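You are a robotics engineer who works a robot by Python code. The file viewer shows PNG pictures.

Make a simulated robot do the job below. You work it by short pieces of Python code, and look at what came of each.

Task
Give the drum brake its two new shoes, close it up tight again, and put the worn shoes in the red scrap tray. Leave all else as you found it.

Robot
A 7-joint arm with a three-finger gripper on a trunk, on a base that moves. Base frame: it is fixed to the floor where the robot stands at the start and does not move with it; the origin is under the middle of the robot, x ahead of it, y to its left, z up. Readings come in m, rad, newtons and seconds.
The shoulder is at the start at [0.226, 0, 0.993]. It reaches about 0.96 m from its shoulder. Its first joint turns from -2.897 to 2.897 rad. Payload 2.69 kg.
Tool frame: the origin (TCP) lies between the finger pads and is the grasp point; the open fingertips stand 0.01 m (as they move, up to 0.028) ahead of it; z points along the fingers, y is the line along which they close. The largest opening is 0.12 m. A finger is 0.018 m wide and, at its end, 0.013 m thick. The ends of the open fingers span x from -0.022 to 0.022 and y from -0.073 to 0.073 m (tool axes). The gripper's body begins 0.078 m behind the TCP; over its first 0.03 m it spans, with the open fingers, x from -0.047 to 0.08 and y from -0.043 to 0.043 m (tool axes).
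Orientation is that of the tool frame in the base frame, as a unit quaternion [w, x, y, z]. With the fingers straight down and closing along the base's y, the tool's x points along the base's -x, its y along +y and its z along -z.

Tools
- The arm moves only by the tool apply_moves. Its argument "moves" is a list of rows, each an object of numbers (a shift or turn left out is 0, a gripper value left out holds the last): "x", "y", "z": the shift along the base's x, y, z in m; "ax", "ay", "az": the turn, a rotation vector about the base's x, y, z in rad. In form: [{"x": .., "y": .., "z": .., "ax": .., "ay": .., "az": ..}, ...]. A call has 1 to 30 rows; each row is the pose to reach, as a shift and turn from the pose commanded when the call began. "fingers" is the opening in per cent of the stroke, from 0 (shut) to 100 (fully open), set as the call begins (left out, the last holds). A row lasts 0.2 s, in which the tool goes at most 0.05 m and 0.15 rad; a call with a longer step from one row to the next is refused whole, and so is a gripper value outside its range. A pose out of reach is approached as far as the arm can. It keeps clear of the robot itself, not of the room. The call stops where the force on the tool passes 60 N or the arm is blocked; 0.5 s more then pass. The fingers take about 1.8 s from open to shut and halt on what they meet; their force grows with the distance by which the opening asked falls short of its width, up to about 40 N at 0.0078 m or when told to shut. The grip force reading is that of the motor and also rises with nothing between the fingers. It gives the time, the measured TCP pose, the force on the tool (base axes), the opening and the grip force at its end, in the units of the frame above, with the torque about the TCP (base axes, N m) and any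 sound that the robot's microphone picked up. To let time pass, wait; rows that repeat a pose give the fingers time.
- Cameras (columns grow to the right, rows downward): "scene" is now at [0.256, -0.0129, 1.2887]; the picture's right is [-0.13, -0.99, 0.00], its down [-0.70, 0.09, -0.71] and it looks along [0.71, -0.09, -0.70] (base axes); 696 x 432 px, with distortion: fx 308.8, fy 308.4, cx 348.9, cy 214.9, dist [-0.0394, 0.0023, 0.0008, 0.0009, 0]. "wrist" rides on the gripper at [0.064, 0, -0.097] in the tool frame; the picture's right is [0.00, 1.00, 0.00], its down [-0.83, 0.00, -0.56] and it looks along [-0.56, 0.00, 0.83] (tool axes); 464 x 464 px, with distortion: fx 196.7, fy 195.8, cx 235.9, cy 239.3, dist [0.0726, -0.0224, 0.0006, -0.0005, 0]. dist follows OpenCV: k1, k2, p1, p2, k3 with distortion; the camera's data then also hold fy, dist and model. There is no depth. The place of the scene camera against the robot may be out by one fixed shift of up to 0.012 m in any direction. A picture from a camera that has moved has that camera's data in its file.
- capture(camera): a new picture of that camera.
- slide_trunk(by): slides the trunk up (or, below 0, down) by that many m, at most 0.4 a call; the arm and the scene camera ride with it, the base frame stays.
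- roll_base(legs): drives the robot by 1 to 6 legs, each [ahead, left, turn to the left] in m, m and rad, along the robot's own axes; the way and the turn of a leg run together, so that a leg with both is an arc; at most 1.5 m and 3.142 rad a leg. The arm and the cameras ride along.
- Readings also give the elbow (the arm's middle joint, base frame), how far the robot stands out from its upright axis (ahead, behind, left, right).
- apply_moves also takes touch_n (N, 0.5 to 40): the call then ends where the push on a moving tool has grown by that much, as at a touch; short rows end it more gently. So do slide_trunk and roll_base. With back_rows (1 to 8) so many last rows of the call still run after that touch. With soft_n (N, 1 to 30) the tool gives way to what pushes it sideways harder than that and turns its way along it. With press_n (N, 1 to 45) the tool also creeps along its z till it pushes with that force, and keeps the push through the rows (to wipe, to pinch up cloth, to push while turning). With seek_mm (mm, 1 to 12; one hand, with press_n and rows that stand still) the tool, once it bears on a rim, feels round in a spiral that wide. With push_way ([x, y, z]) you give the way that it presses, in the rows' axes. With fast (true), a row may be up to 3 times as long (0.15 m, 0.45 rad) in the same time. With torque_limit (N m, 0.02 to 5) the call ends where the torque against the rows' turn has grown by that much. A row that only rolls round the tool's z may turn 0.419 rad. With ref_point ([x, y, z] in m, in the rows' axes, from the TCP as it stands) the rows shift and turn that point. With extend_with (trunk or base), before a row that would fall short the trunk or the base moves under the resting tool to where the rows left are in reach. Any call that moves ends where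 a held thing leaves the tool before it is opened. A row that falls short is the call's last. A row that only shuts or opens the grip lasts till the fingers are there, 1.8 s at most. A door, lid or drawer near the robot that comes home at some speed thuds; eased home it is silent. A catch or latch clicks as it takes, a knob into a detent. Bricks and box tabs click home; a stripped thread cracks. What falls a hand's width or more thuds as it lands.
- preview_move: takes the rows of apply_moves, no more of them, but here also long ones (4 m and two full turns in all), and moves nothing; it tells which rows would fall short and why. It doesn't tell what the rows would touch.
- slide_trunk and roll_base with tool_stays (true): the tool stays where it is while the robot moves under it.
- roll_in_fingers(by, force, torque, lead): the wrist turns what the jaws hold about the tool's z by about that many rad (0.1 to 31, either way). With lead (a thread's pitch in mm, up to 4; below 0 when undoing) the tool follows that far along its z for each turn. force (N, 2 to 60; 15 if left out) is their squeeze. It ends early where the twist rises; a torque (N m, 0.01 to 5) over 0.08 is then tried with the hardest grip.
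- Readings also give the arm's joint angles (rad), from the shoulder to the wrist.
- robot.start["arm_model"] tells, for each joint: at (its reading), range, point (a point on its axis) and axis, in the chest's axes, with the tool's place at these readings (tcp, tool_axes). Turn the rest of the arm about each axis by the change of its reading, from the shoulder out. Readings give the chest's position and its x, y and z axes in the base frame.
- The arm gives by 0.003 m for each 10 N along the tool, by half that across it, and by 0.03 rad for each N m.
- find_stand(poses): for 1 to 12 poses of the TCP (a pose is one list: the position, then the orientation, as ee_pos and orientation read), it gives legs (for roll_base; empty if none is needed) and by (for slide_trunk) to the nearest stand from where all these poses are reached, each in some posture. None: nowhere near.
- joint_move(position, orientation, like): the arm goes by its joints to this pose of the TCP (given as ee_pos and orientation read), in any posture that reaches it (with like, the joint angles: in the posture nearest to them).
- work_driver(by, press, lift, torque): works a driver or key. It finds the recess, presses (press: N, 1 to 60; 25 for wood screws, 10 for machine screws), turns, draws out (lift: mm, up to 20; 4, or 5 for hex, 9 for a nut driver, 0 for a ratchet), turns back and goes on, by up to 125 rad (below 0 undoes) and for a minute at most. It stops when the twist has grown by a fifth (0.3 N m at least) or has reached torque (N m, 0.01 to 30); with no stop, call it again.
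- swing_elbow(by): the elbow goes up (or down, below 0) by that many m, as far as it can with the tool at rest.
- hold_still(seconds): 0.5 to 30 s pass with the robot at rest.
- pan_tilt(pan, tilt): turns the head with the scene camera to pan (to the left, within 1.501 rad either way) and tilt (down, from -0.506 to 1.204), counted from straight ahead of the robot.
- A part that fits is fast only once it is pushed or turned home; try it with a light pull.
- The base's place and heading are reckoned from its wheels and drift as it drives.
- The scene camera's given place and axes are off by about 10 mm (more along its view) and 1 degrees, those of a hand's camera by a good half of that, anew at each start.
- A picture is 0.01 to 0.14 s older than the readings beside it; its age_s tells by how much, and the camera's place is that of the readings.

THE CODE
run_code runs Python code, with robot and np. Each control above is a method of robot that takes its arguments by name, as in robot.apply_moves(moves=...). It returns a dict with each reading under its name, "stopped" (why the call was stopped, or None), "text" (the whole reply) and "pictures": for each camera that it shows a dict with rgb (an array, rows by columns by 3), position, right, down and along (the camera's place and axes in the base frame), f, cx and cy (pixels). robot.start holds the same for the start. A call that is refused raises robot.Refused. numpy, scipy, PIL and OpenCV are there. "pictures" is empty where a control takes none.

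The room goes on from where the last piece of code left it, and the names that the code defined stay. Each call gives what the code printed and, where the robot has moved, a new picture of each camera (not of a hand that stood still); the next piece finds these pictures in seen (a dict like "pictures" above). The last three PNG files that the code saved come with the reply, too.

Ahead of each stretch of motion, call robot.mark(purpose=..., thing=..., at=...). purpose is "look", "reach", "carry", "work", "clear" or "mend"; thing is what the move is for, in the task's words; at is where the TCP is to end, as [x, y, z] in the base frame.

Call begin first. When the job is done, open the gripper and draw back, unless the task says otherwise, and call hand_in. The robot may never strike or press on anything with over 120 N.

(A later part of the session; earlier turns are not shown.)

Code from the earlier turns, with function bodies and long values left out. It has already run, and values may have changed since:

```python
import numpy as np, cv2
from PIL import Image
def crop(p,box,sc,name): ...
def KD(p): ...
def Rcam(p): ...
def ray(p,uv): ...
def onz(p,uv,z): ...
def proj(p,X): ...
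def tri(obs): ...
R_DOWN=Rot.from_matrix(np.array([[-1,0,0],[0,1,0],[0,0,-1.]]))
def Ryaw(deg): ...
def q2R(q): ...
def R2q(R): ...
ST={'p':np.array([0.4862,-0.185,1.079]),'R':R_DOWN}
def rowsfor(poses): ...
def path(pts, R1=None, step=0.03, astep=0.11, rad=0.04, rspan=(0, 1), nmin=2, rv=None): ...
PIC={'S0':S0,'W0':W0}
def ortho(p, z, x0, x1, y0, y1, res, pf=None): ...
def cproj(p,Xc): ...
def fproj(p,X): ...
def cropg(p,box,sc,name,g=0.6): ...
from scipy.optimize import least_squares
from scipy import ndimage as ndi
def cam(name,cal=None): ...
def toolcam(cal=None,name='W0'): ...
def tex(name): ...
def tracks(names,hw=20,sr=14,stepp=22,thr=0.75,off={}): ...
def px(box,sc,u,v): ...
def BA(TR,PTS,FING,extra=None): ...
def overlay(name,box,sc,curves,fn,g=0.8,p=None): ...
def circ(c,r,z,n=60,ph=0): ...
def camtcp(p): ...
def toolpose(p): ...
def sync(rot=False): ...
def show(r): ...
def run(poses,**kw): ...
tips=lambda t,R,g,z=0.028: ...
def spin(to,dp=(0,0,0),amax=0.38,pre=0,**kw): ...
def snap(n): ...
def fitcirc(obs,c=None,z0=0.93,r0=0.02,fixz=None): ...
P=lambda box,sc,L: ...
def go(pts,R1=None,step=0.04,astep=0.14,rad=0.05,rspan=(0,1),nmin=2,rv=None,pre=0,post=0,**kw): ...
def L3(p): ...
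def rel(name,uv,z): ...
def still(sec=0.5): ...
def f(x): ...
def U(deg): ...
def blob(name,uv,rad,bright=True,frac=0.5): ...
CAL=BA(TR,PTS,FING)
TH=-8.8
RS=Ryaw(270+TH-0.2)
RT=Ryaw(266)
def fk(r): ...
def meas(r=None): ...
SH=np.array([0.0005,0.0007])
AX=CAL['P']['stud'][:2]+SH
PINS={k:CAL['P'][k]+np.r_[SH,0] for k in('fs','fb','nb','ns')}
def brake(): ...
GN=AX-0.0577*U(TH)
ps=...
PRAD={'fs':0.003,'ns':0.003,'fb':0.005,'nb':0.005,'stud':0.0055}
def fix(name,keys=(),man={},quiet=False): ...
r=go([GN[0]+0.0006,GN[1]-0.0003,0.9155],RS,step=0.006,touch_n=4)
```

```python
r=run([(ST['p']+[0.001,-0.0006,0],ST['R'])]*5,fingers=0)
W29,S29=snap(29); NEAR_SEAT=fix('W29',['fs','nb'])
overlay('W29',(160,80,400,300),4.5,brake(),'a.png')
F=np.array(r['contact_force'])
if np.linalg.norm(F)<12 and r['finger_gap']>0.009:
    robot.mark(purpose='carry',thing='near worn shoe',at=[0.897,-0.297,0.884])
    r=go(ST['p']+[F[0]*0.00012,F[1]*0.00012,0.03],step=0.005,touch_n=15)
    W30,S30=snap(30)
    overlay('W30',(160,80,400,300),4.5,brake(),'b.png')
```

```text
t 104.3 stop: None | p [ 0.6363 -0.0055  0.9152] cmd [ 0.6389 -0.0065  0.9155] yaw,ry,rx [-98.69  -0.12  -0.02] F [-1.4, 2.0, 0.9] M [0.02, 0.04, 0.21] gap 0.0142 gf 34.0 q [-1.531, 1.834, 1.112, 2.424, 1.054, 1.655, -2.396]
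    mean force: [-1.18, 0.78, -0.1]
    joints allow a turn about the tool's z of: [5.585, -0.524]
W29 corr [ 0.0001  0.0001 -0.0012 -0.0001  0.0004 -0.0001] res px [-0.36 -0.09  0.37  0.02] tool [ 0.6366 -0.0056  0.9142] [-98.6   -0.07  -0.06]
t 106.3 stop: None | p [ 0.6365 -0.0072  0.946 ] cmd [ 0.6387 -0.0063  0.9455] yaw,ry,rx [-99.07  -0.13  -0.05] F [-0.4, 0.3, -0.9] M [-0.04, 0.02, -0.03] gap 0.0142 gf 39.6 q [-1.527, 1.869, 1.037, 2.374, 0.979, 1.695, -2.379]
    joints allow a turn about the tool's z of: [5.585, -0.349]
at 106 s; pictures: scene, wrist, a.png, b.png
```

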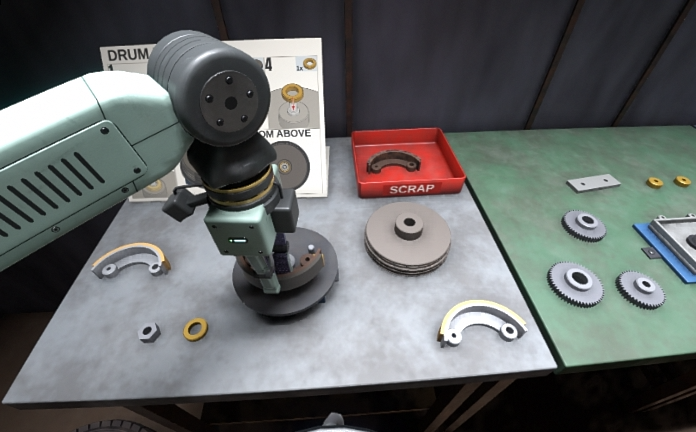

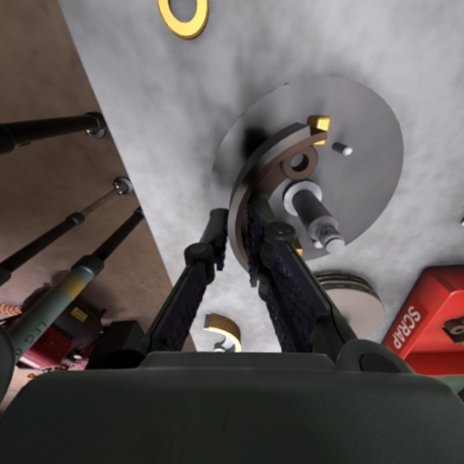

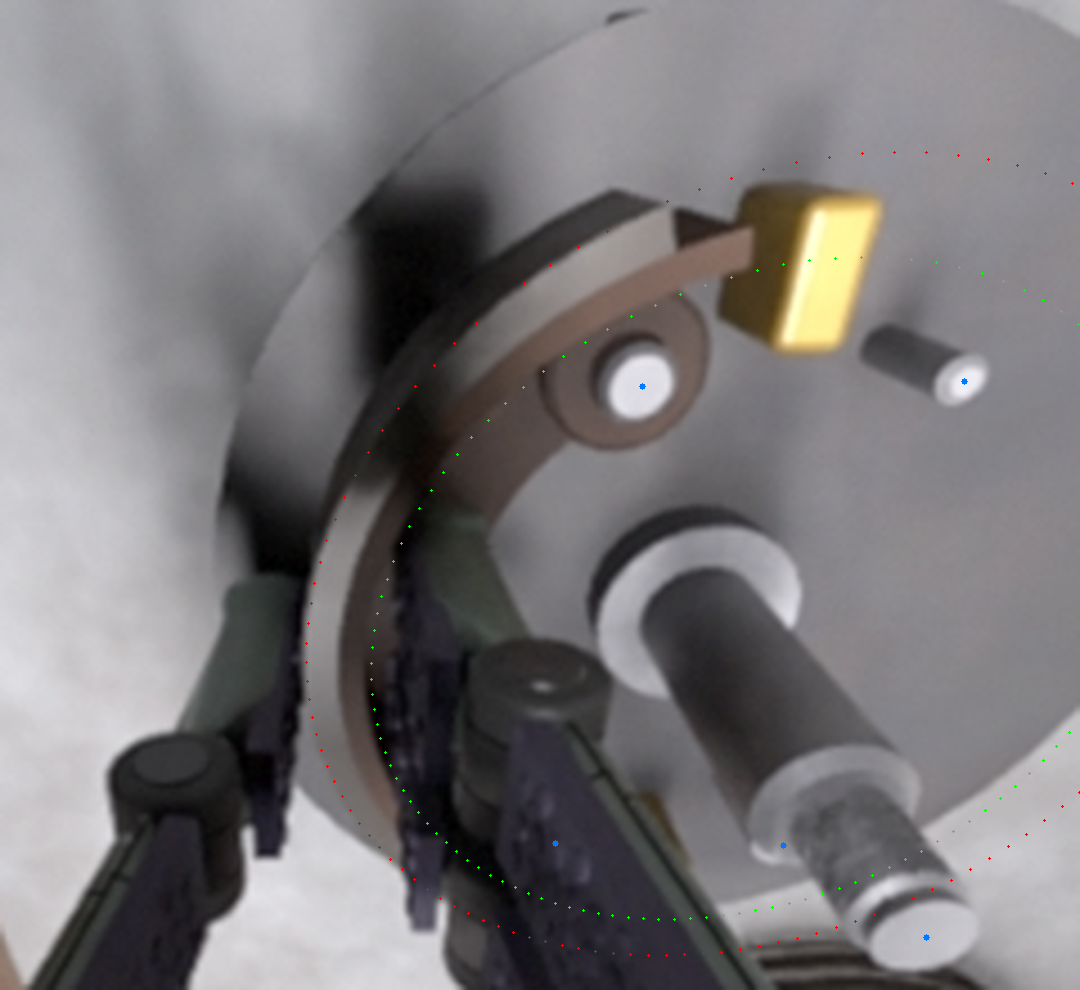

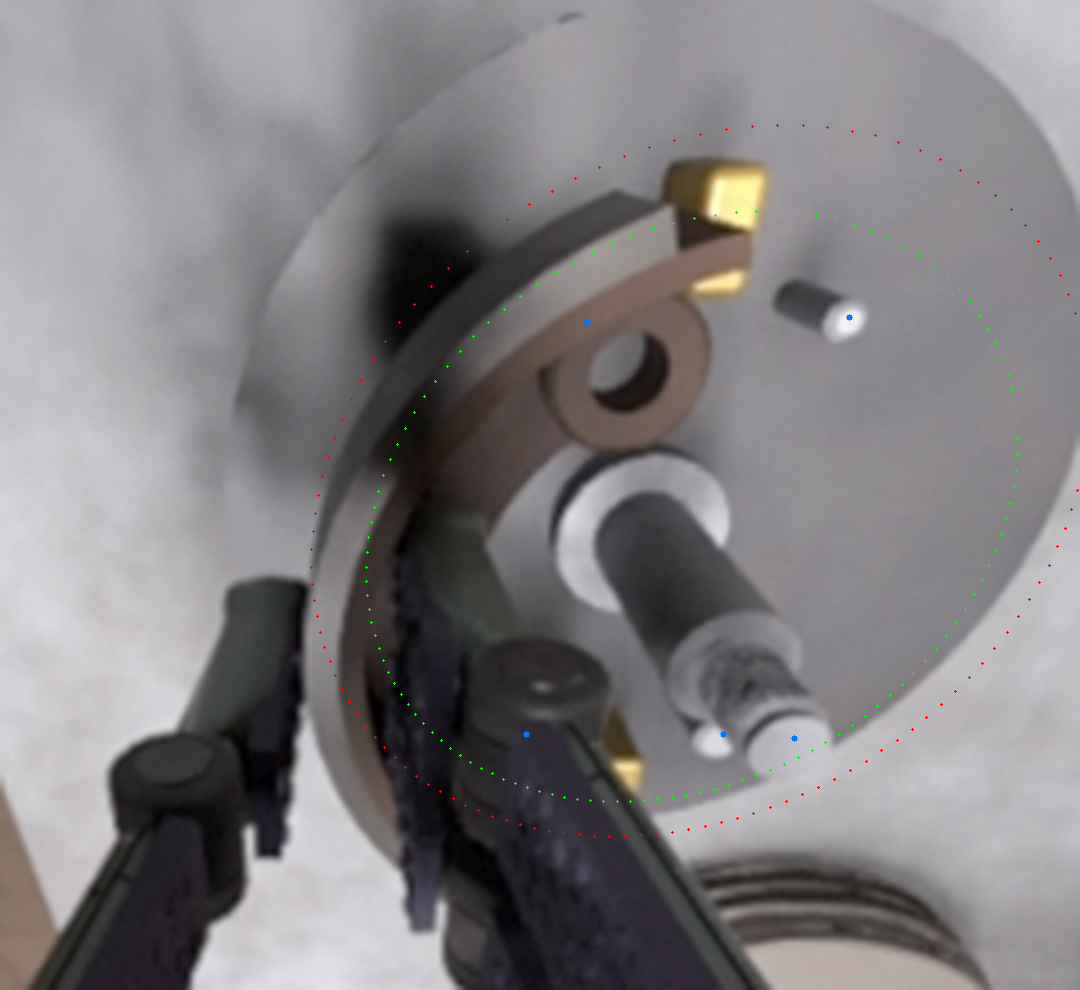

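```python
fix('W30',['fs','fb'])
ST['p']=ST['p']+[-0.001,0,0]
robot.mark(purpose='carry',thing='near worn shoe',at=[0.901,-0.292,0.884])
r=go([ST['p']+[-0.003,0,0.085],[0.901,-0.291,0.99],[0.901,-0.291,0.894]],RT,rad=0.04,step=0.04,rspan=(0.2,0.8))
W31,S31=snap(31)
```

```text
W30 corr [ 0.0015  0.0001 -0.0018 -0.0003  0.0004  0.0014] res px [-0.73  0.19  1.02 -0.47] tool [ 0.6381 -0.0071  0.9442] [-98.9   -0.11  -0.09]
t 110.3 stop: None | p [ 0.9009 -0.292   0.893 ] cmd [ 0.901 -0.291  0.894] yaw,ry,rx [-93.99   0.12   0.09] F [0.9, -0.3, -1.2] M [0.0, -0.01, -0.01] gap 0.0142 gf 40.3 q [-0.326, 1.906, 1.611, 1.4, 1.232, 1.592, -2.571]
    joints allow a turn about the tool's z of: [5.585, -0.524]
at 110 s; pictures: scene, wrist
```

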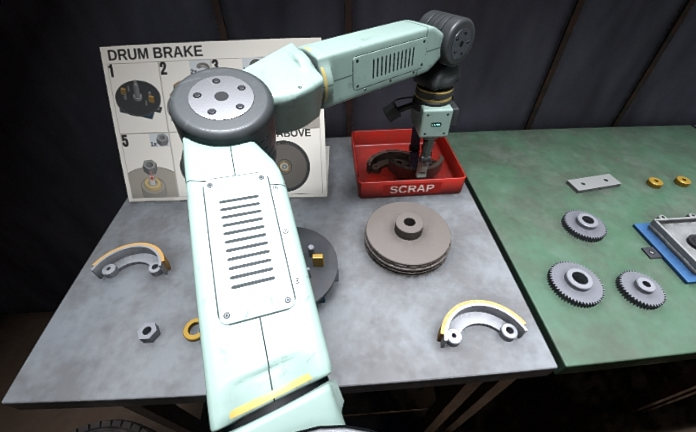

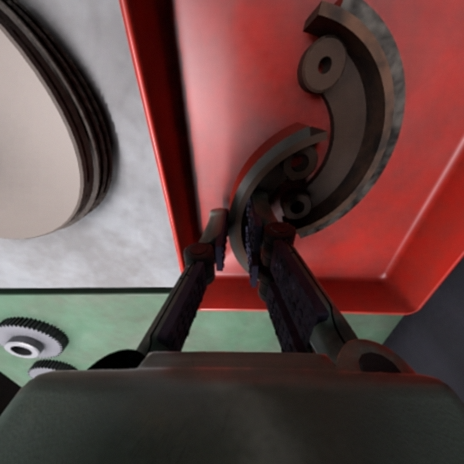

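```python
r=go([0.901,-0.291,0.878],step=0.003,touch_n=3.5)
W32,S32=snap(32)
def shoe_model(c,th,z0):
    def arc(r,z,a): 
        t=np.radians(th+np.linspace(-a,a,50)); return np.c_[c[0]+r*np.cos(t),c[1]+r*np.sin(t),np.full(50,z)]
    return [arc(0.065,z0+0.026,70),arc(0.055,z0+0.026,77),np.vstack([circ(c+0.045*U(th+63),0.0035,z0+0.015,16),circ(c+0.045*U(th-63),0.0055,z0+0.015,20)]),arc(0.065,z0,70)]
def shoe_from(name,us,ub,z=0.8517,rs=4,rb=5):
    a=onz(cam(name),blob(name,np.array(us,float),rs,bright=False),z)[:2]; b=onz(cam(name),blob(name,np.array(ub,float),rb,bright=False),z)[:2]
    d=a-b; th=np.degrees(np.arctan2(d[1],d[0]))-90; c=(a+b)/2-0.0204*U(th); print(name,a,b,np.linalg.norm(d),'centre',c,'th',th); return c,th
cR,thR=shoe_from('S32',(454,336),(509,329))
cL,thL=shoe_from('S32',fproj(cam('S32'),CAL['P']['Lsmall']+np.r_[SH,0])[0],(157,266),rs=3.5,rb=4.5)
overlay('S32',(425,285,540,360),9,shoe_model(cR,thR,0.8367),'a.png',g=1);overlay('S32',(80,225,190,295),9,shoe_model(cL,thL,0.8367),'b.png',g=1)
```

```text
t 112.3 stop: stopped in row 7: the force on the tool changed by as much as was asked; the commanded pose now lies on the row's line, as far along as the tool got | p [ 0.9004 -0.2908  0.8829] cmd [ 0.9004 -0.2908  0.8829] yaw,ry,rx [-93.96  -0.04  -0.03] F [-0.6, -0.2, 0.5] M [0.01, -0.03, 0.04] gap 0.0142 gf 39.6 q [-0.333, 1.895, 1.621, 1.417, 1.243, 1.573, -2.578]
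    joints allow a turn about the tool's z of: [5.585, -0.524]
    stopped in row 7: the force on the tool changed by as much as was asked; the commanded pose now lies on the row's line, as far along as the tool got
S32 [ 0.5582 -0.2425] [ 0.5535 -0.3228] 0.08042159519747069 centre [ 0.5355 -0.2814] th -3.320179156032154
S32 [0.7432 0.2886] [0.7365 0.2039] 0.08496636360636045 centre [0.7195 0.2479] th -4.537513662173268
at 112 s; pictures: scene, wrist, a.png, b.png
```

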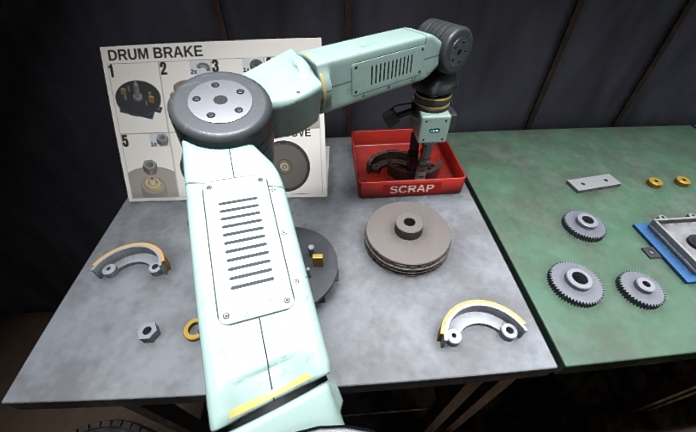

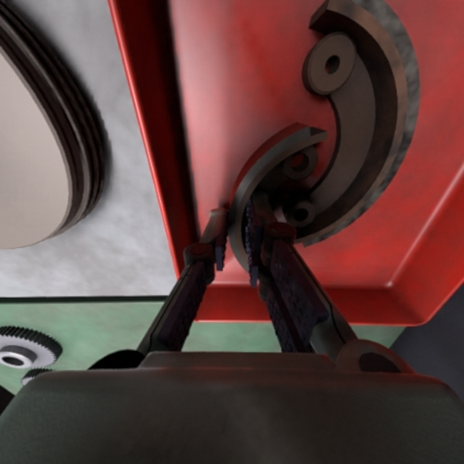

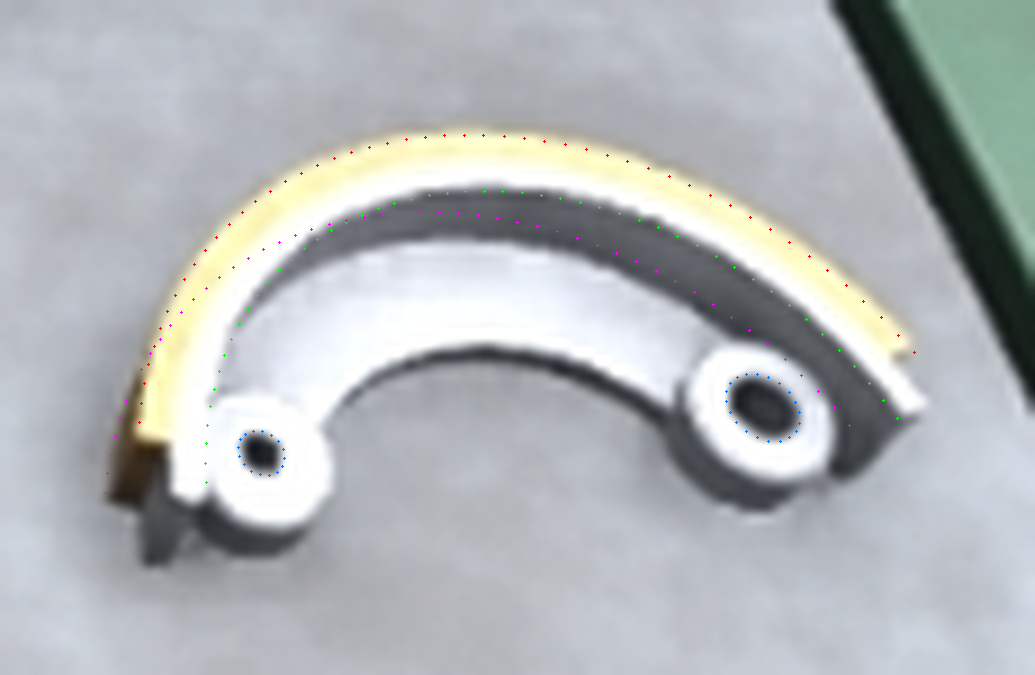

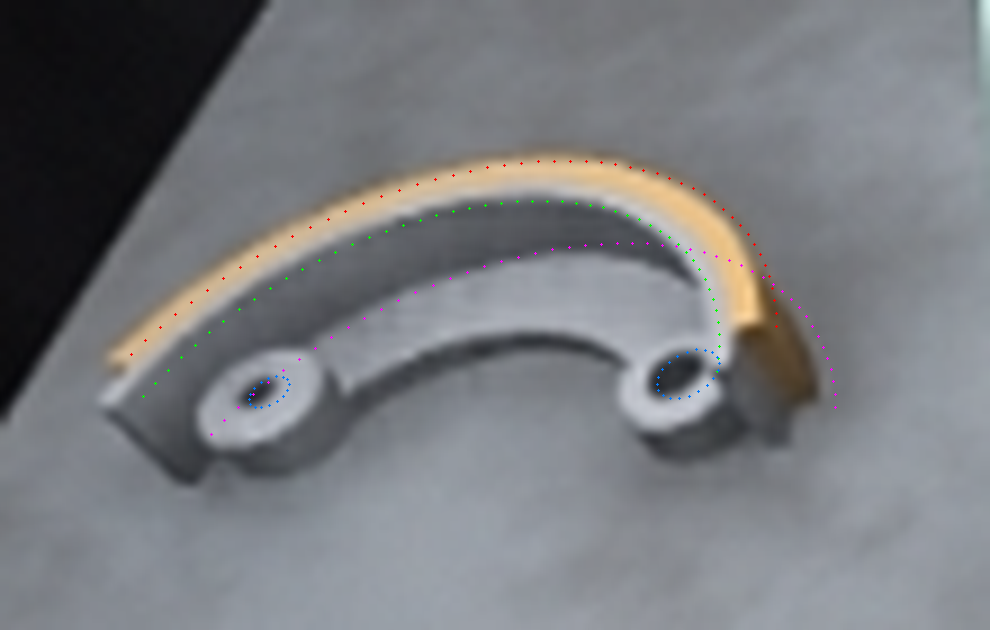

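```python
robot.mark(purpose='clear',thing='near worn shoe',at=L3(ST['p']))
r=run([(ST['p'].copy(),ST['R'])],fingers=21)
GR=cR+0.058*U(thR); RR=Ryaw(90+thR)
def rvto(R1,sign):
    # turn about z by the long or short way, in the sense given
    rv=(R1*ST['R'].inv()).as_rotvec()
    if np.sign(rv[2])!=sign: a=np.linalg.norm(rv); rv=rv/a*(a-2*np.pi)
    return rv
ST['R']=RT
ps=path([[ST['p'][0],ST['p'][1],0.975],[GR[0],GR[1],0.975],[GR[0],GR[1],0.903]],RR,step=0.04,astep=0.25,rad=0.055,rspan=(0.08,0.93),rv=rvto(RR,-1))
print(len(ps),robot.preview_move(moves=rowsfor(ps))['text'],GR)
robot.mark(purpose='reach',thing='right new shoe',at=L3([GR[0],GR[1],0.880]))
r=run(ps+[ps[-1]],fast=True)
W33,S33=snap(33)
overlay('W33',(160,80,400,300),4.5,shoe_model(cR,thR,0.8367),'a.png',g=1.2)
```

```text
t 112.8 stop: None | p [ 0.901  -0.2906  0.8831] cmd [ 0.9004 -0.2908  0.8829] yaw,ry,rx [-93.9   -0.01  -0.  ] F [-0.1, 0.0, -0.5] M [-0.01, 0.03, 0.0] gap 0.0251 gf 0.2 q [-0.333, 1.895, 1.621, 1.415, 1.243, 1.573, -2.578]
    mean force: [-0.56, -0.03, 0.36]
    joints allow a turn about the tool's z of: [5.585, -0.524]
20 every row is in reach [ 0.5934 -0.2848]
t 117.2 stop: None | p [ 0.5945 -0.2832  0.9006] cmd [ 0.5934 -0.2848  0.903 ] yaw,ry,rx [86.74 -0.    0.06] F [-0.2, 0.2, 0.5] M [0.02, -0.02, 0.02] gap 0.0251 gf 0.1 q [-0.476, 1.794, 1.197, 2.342, 1.148, 1.672, -0.302]
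    joints allow a turn about the tool's z of: [3.316, -2.793]
at 117 s; pictures: scene, wrist, a.png
```

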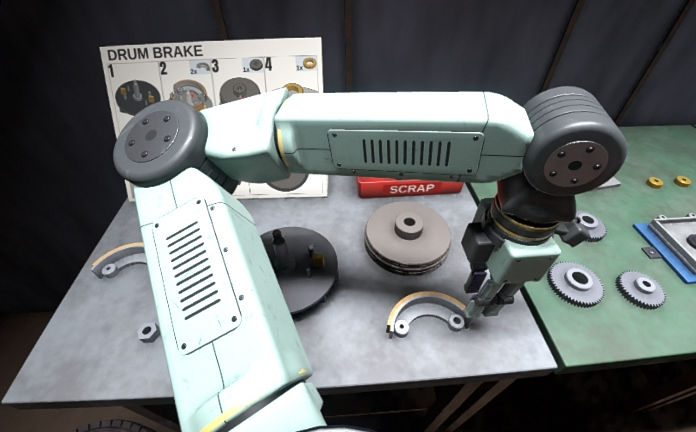

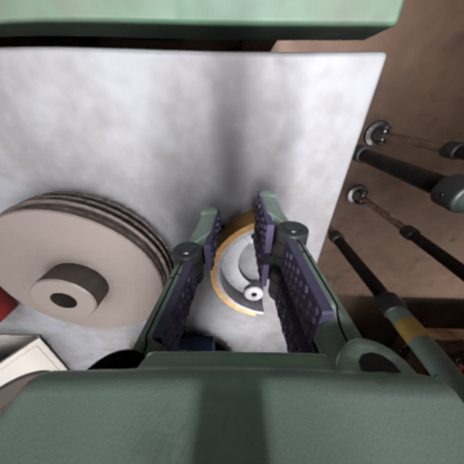

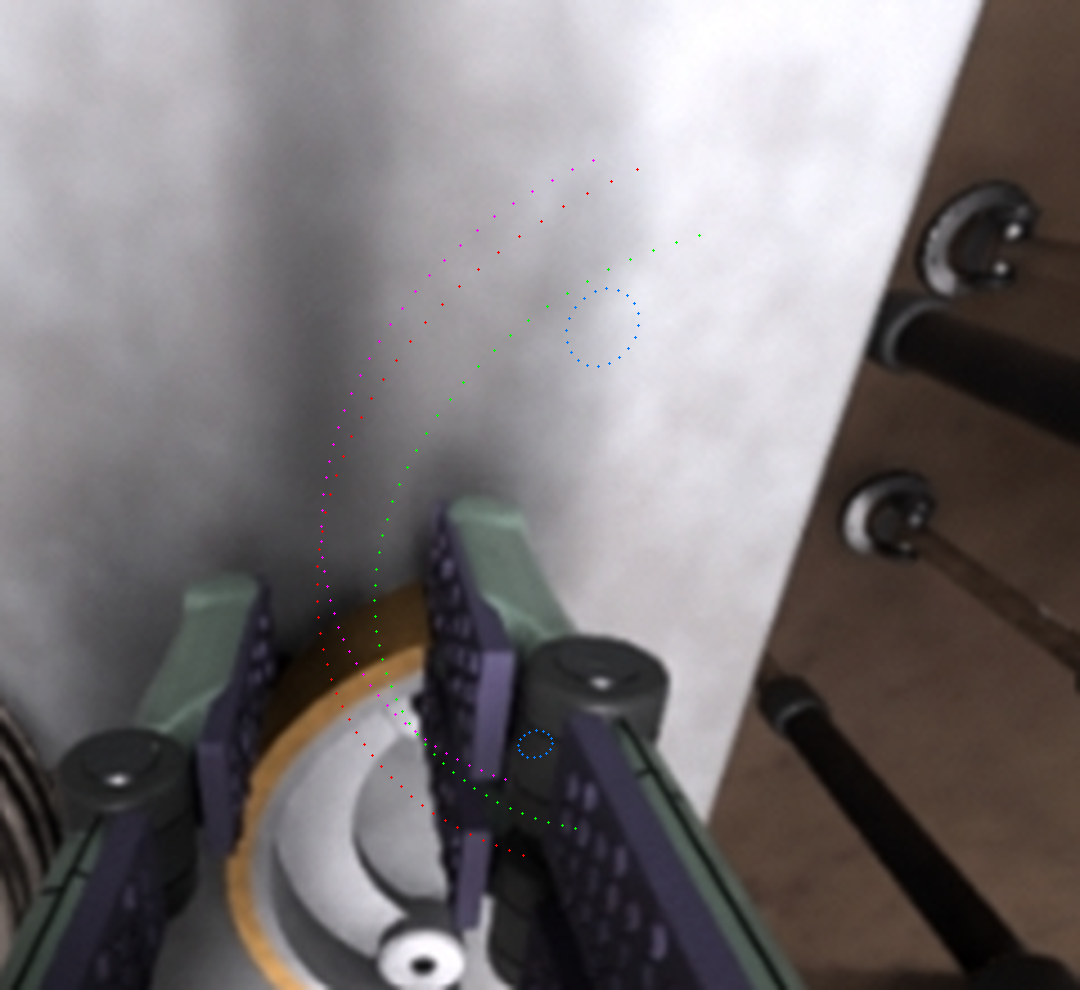

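```python
print(r['text'])
W33,S33=snap(33)
cR,thR=shoe_from('S33',(401.5,328),(458,321))
overlay('S33',(370,275,500,355),8,shoe_model(cR,thR,0.8367),'a.png',g=1)
overlay('W33',(170,180,330,340),6,shoe_model(cR,thR,0.8367),'b.png',g=1)
a=S32['rgb'].astype(float);b_=S33['rgb'].astype(float)
Image.fromarray(np.dstack([a.mean(2),b_.mean(2),b_.mean(2)]).astype(np.uint8)).resize((1392,864)).save('c.png')
```

```text
time: 117.2
ee_pos: [0.5941, -0.2844, 0.9012]
orientation: [0.001, -0.687, 0.727, 0.0]
contact_force: [-0.2, 0.2, 0.5]
moment: [0.02, -0.02, 0.02]
finger_gap: 0.0251
gripper_force: 0.1
joint angles: [-0.476, 1.794, 1.197, 2.342, 1.148, 1.672, -0.302]
elbow: [0.6869, 0.0625, 1.0871]
joints allow a turn about the tool's z of: [3.316, -2.793]
trunk travel left (down, up): [-0.571, 0.042]
robot x, y, heading: [0.1377, -0.0691, 0.002]
stands out: [0.623, 0.306, 0.306, 0.306]
chest position: [0.2646, -0.0702, 0.994]
chest axes: [[1.0, 0.0001, 0.0], [-0.0001, 1.0, 0.0], [0.0, 0.0, 1.0]]
head pan, tilt: [-0.129, 0.778]
S33 [ 0.5773 -0.1737] [ 0.578  -0.2547] 0.08105460931850084 centre [ 0.5573 -0.2144] th 0.4970195853918824
at 117 s; pictures: a.png, b.png, c.png
```

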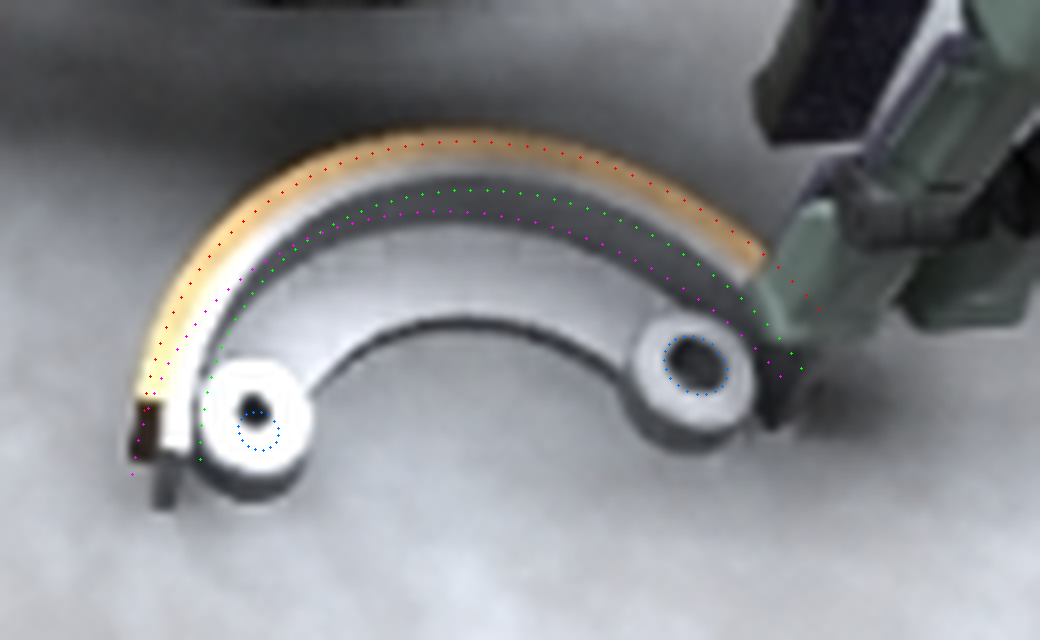

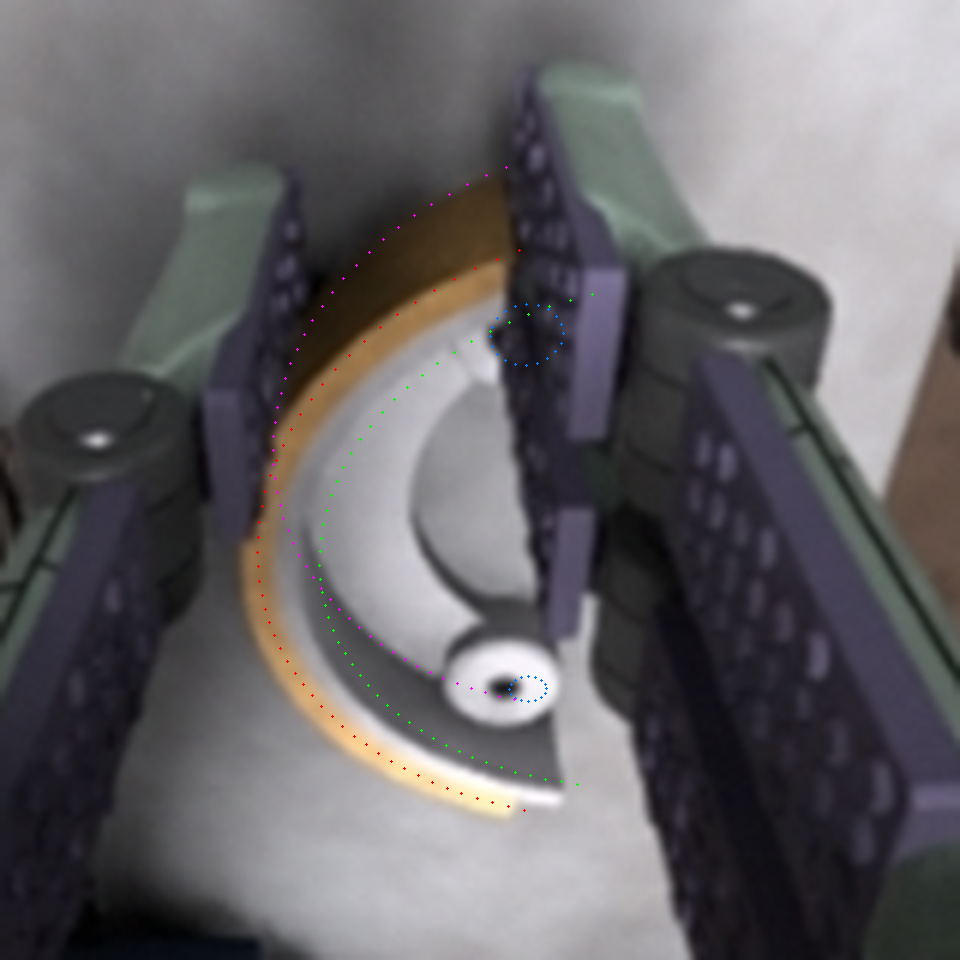

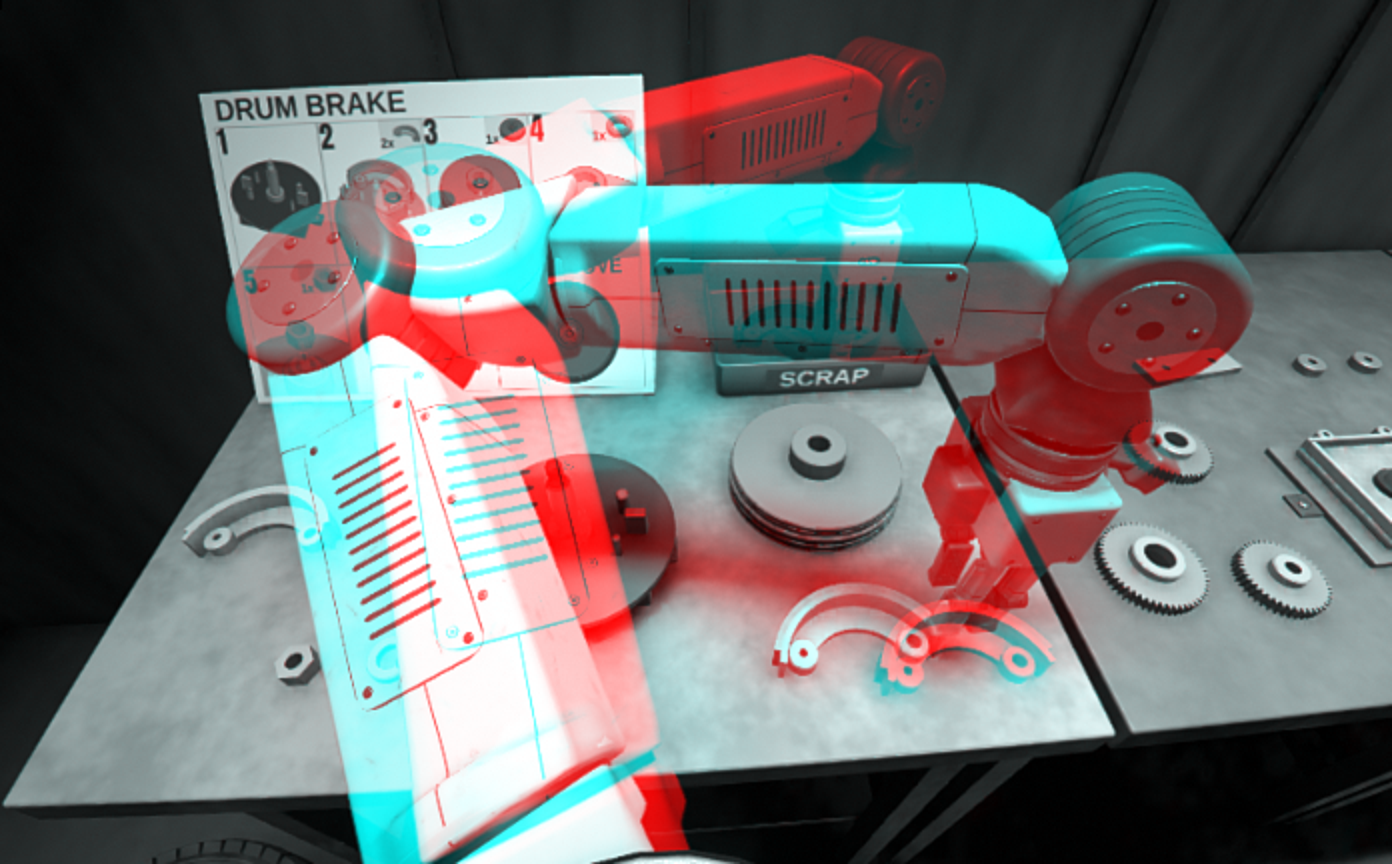

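```python
cR,thR=shoe_from('S33',px((370,275),8,254,409),px((370,275),8,696,363),rs=4.5,rb=6)
cL,thL=shoe_from('S32',px((80,225),9,258,393),px((80,225),9,676,375),rs=3.5,rb=4.5)
GR=cR+0.058*U(thR)+[0,-0.0005]; RR=Ryaw(90+thR)
robot.mark(purpose='reach',thing='right new shoe',at=L3([GR[0],GR[1],0.880]))
mid=(ST['p']+np.r_[GR,0.903])/2
r=go([[ST['p'][0]+0.004,ST['p'][1]+0.01,0.914],[GR[0],GR[1],0.916],[GR[0],GR[1],0.901]],RR,step=0.022,rad=0.03,post=1)
W34,S34=snap(34)
overlay('W34',(160,80,400,300),4.5,shoe_model(cR,thR,0.8367),'a.png',g=1.2)
```

```text
S33 [ 0.5809 -0.1742] [ 0.5781 -0.2546] 0.08042401021100831 centre [ 0.5591 -0.2137] th -1.9868116680140417
S32 [0.7431 0.2886] [0.7369 0.2088] 0.08003281596056455 centre [0.7197 0.2503] th -4.454147839408577
t 118.9 stop: None | p [ 0.617  -0.2149  0.9006] cmd [ 0.6171 -0.2162  0.901 ] yaw,ry,rx [87.78  0.13 -0.27] F [0.9, -0.1, 0.8] M [0.01, 0.01, -0.02] gap 0.0251 gf 0.0 q [-0.733, 1.766, 1.155, 2.409, 1.127, 1.686, -0.133]
    joints allow a turn about the tool's z of: [3.142, -2.967]
at 119 s; pictures: scene, wrist, a.png
```

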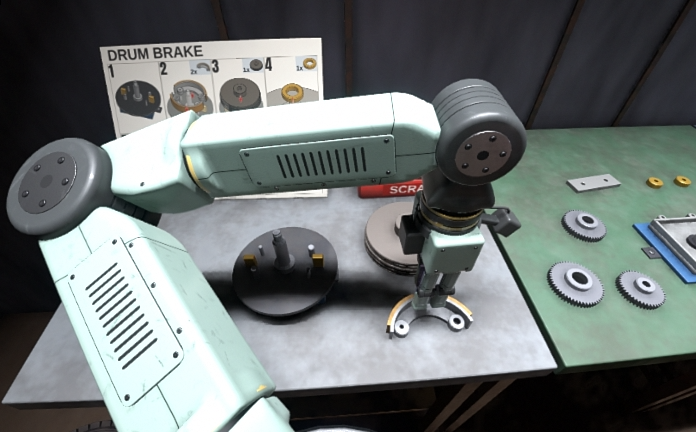

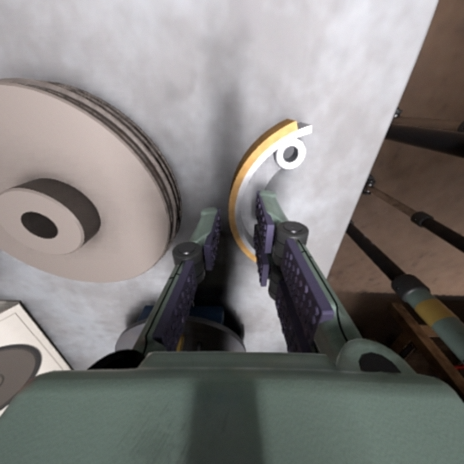

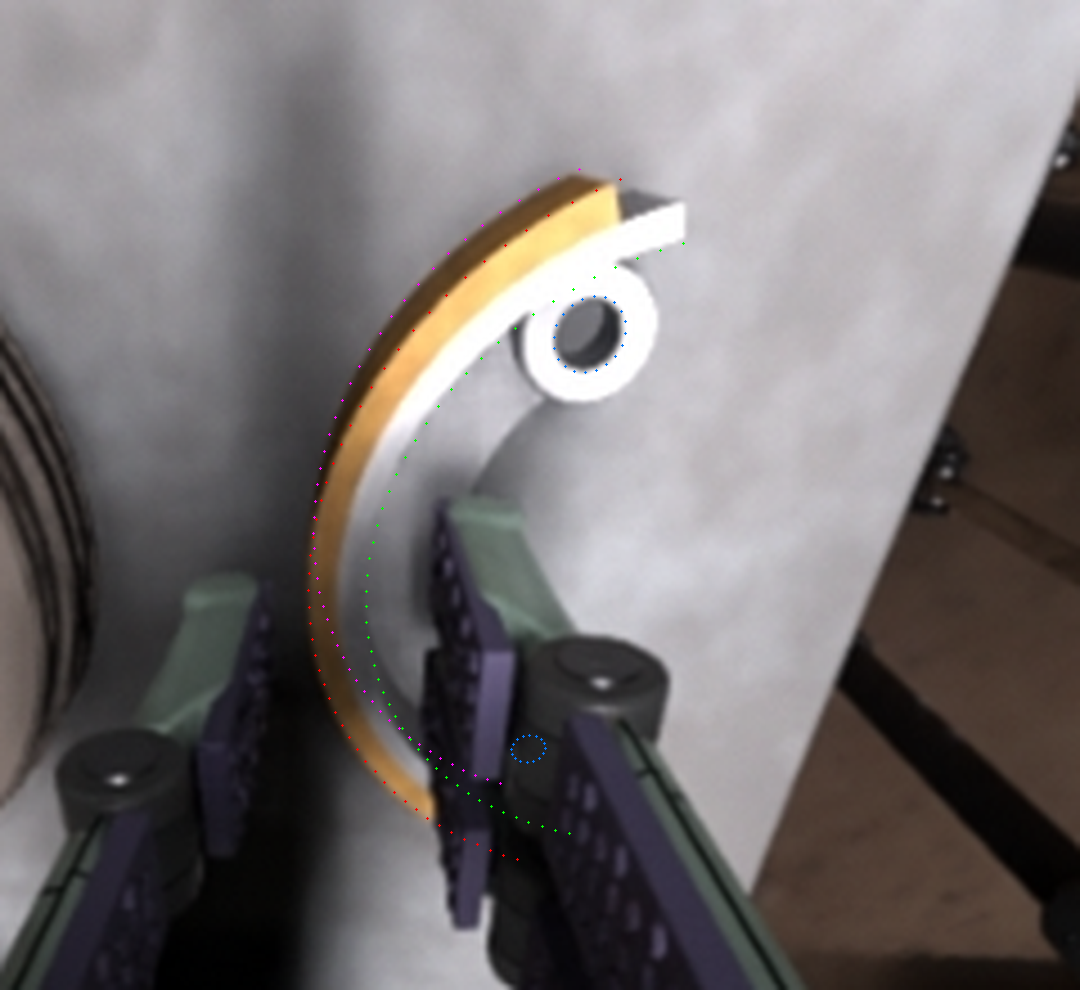

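```python
r=go([GR[0],GR[1],0.880],RR,step=0.006,touch_n=4)
if r['stopped'] is None:
    r=run([(ST['p'].copy(),ST['R'])]*2,fingers=0)
W35,S35=snap(35)
overlay('W35',(160,80,400,300),4.5,shoe_model(cR,thR,0.8367),'a.png',g=1.2)
overlay('S35',(370,275,500,355),8,shoe_model(cR,thR,0.8367),'b.png',g=1)
```

```text
t 120.3 stop: None | p [ 0.6172 -0.2156  0.8787] cmd [ 0.6171 -0.2162  0.88  ] yaw,ry,rx [87.9   0.07 -0.31] F [0.6, 0.1, -0.5] M [0.0, -0.03, 0.01] gap 0.0251 gf 0.0 q [-0.735, 1.745, 1.213, 2.436, 1.185, 1.656, -0.143]
    joints allow a turn about the tool's z of: [3.142, -2.967]
t 121.5 stop: None | p [ 0.6174 -0.2153  0.8784] cmd [ 0.6171 -0.2162  0.88  ] yaw,ry,rx [88.35  0.11 -0.27] F [0.4, -1.1, 0.9] M [-0.03, -0.01, -0.01] gap 0.0138 gf 40.0 q [-0.735, 1.747, 1.215, 2.436, 1.185, 1.656, -0.15]
    mean force: [0.17, 0.01, -0.15]
    joints allow a turn about the tool's z of: [3.142, -2.967]
at 122 s; pictures: scene, wrist, a.png, b.png
```

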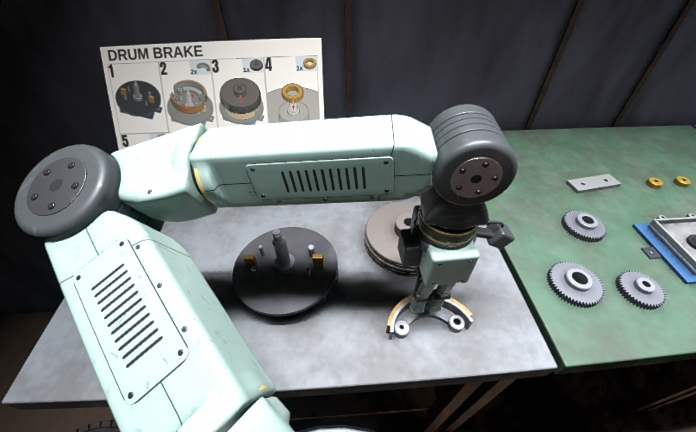

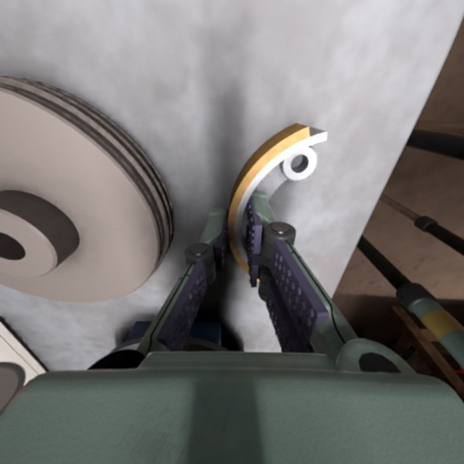

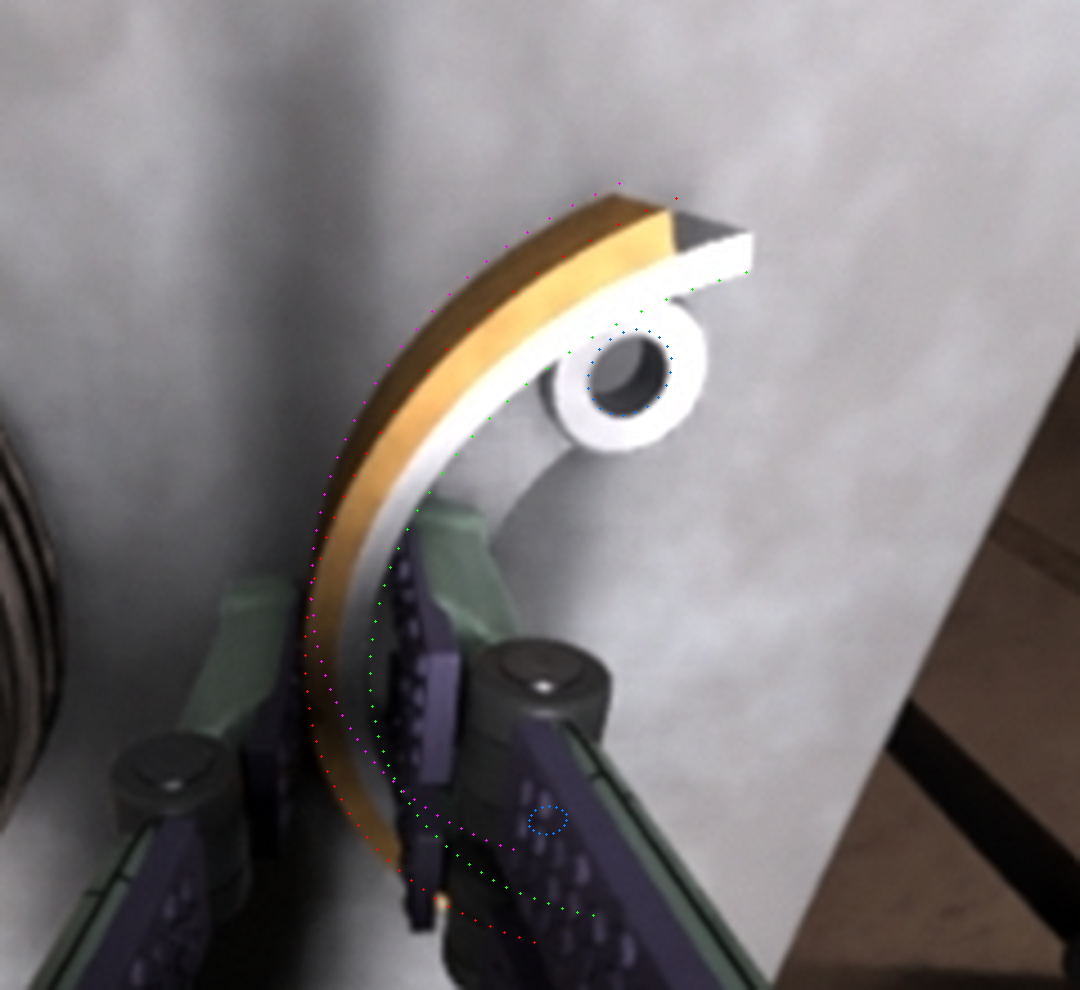

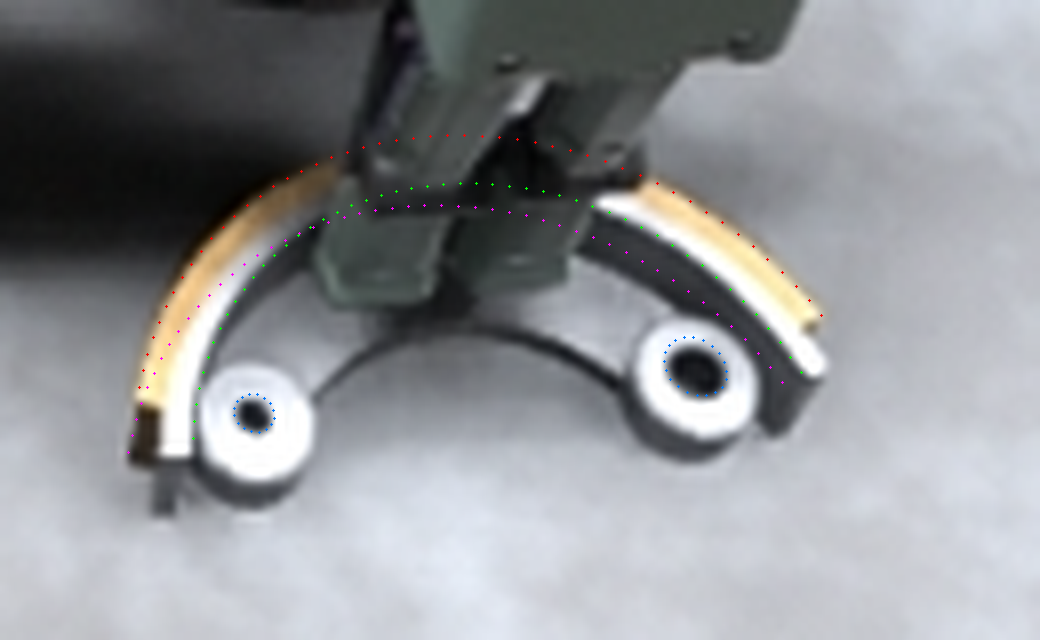

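```python
def hole_px(name,uv,r0=8.5,n=48):
    # centre of a hole from its edge (ellipse fit)
    g=np.asarray(PIC[name]['rgb']).astype(np.float32).mean(2)
    for it in range(2):
        E=[]
        for a in np.arange(n)*2*np.pi/n:
            rr=np.arange(r0*0.65,r0*1.35,0.05); v=ndi.map_coordinates(g,[uv[1]+rr*np.sin(a),uv[0]+rr*np.cos(a)],order=3); d=np.gradient(v); i=d.argmax()
            if d[i]>0.35: E.append([uv[0]+rr[i]*np.cos(a),uv[1]+rr[i]*np.sin(a)])
        el=cv2.fitEllipse(np.array(E,np.float32)); uv=np.array(el[0])
    return uv,el,len(E)
c2,th2=shoe_from('S35',px((370,275),8,254,414),px((370,275),8,698,371),rs=4.5,rb=6)
t,R=cam('W35')['tool']; yaw=(R*R_DOWN.inv()).as_euler('zyx',degrees=True)[0]; print('yaw',yaw,'shoe-yaw',th2+90-yaw,'centre in tool',R.inv().apply(np.r_[c2,0.8517]-t))
h=hole_px('W35',px((160,80),4.5,628,374)); print(h)
HT=onz(toolcam(),h[0],0.027); print('hole in tool',HT,'old',onz(toolcam(),px((160,80),4.5,629,371),0.027))
tn,Rn=NEAR_SEAT; print('nb in tool at seat',Rn.inv().apply(PINS['nb']-tn),'ns',Rn.inv().apply(PINS['ns']-tn))
def clearance(ps,HT):
    # shoe points in tool frame against the spindle
    a=np.radians(np.linspace(-78,78,40)); S=np.vstack([np.c_[rr*np.sin(a),0.058-rr*np.cos(a),np.full(40,0.042)] for rr in(0.033,0.045,0.055,0.065)])
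    o=[]
    for p,R in ps:
        Wp=p+R.apply(S); dr=np.maximum(np.linalg.norm(Wp[:,:2]-AX,axis=1)-0.009,0); dz=np.maximum(Wp[:,2]-0.952,0); o.append(np.hypot(dr,dz).min())
    return np.array(o).round(3)
RF=Ryaw(81.5); GF=(PINS['fb']-RF.apply(HT))[:2]; print(GF)
ps=path([ST['p']+[0,0,0.085],[GF[0]+0.012,GF[1]-0.002,1.045],[GF[0],GF[1],0.943]],RF,step=0.032,rad=0.05,rspan=(0.15,0.8))
print(clearance(ps,HT),len(ps))
if clearance(ps,HT).min()>0.014:
    robot.mark(purpose='carry',thing='right new shoe',at=L3([GF[0],GF[1],0.914]))
    r=run(ps+[ps[-1]])
    W36,S36=snap(36)
    overlay('W36',(160,80,400,300),4.5,brake(),'a.png');overlay('S36',(220,190,360,320),8,brake(),'b.png')
```

```text
S35 [ 0.5805 -0.1741] [ 0.577  -0.2544] 0.08043735266317943 centre [ 0.5584 -0.2134] th -2.4269643789741338
yaw 88.38710431191572 shoe-yaw -0.8140686908898545 centre in tool [-0.0005  0.059   0.0268]
(array([299.1375, 163.1715]), ((299.13751220703125, 163.1714630126953), (15.967260360717773, 19.575817108154297), 39.1153678894043), 48)
hole in tool [0.0397 0.0379 0.027 ] old [0.0404 0.0379 0.027 ]
nb in tool at seat [0.0401 0.038  0.0199] ns [-0.0402  0.0377  0.0204]
[ 0.7515 -0.0235]
[0.167 0.167 0.166 0.159 0.142 0.116 0.088 0.058 0.032 0.026 0.035 0.039
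 0.031 0.025 0.024 0.024 0.024] 17
t 125.4 stop: None | p [ 0.7519 -0.023   0.9426] cmd [ 0.7515 -0.0235  0.943 ] yaw,ry,rx [81.43 -0.12  0.04] F [-0.9, 0.8, -1.4] M [-0.01, 0.0, -0.03] gap 0.0138 gf 39.6 q [-1.206, 1.826, 1.199, 2.063, 1.166, 1.761, 0.777]
    joints allow a turn about the tool's z of: [2.269, -1.396]
at 125 s; pictures: scene, wrist, a.png, b.png
```

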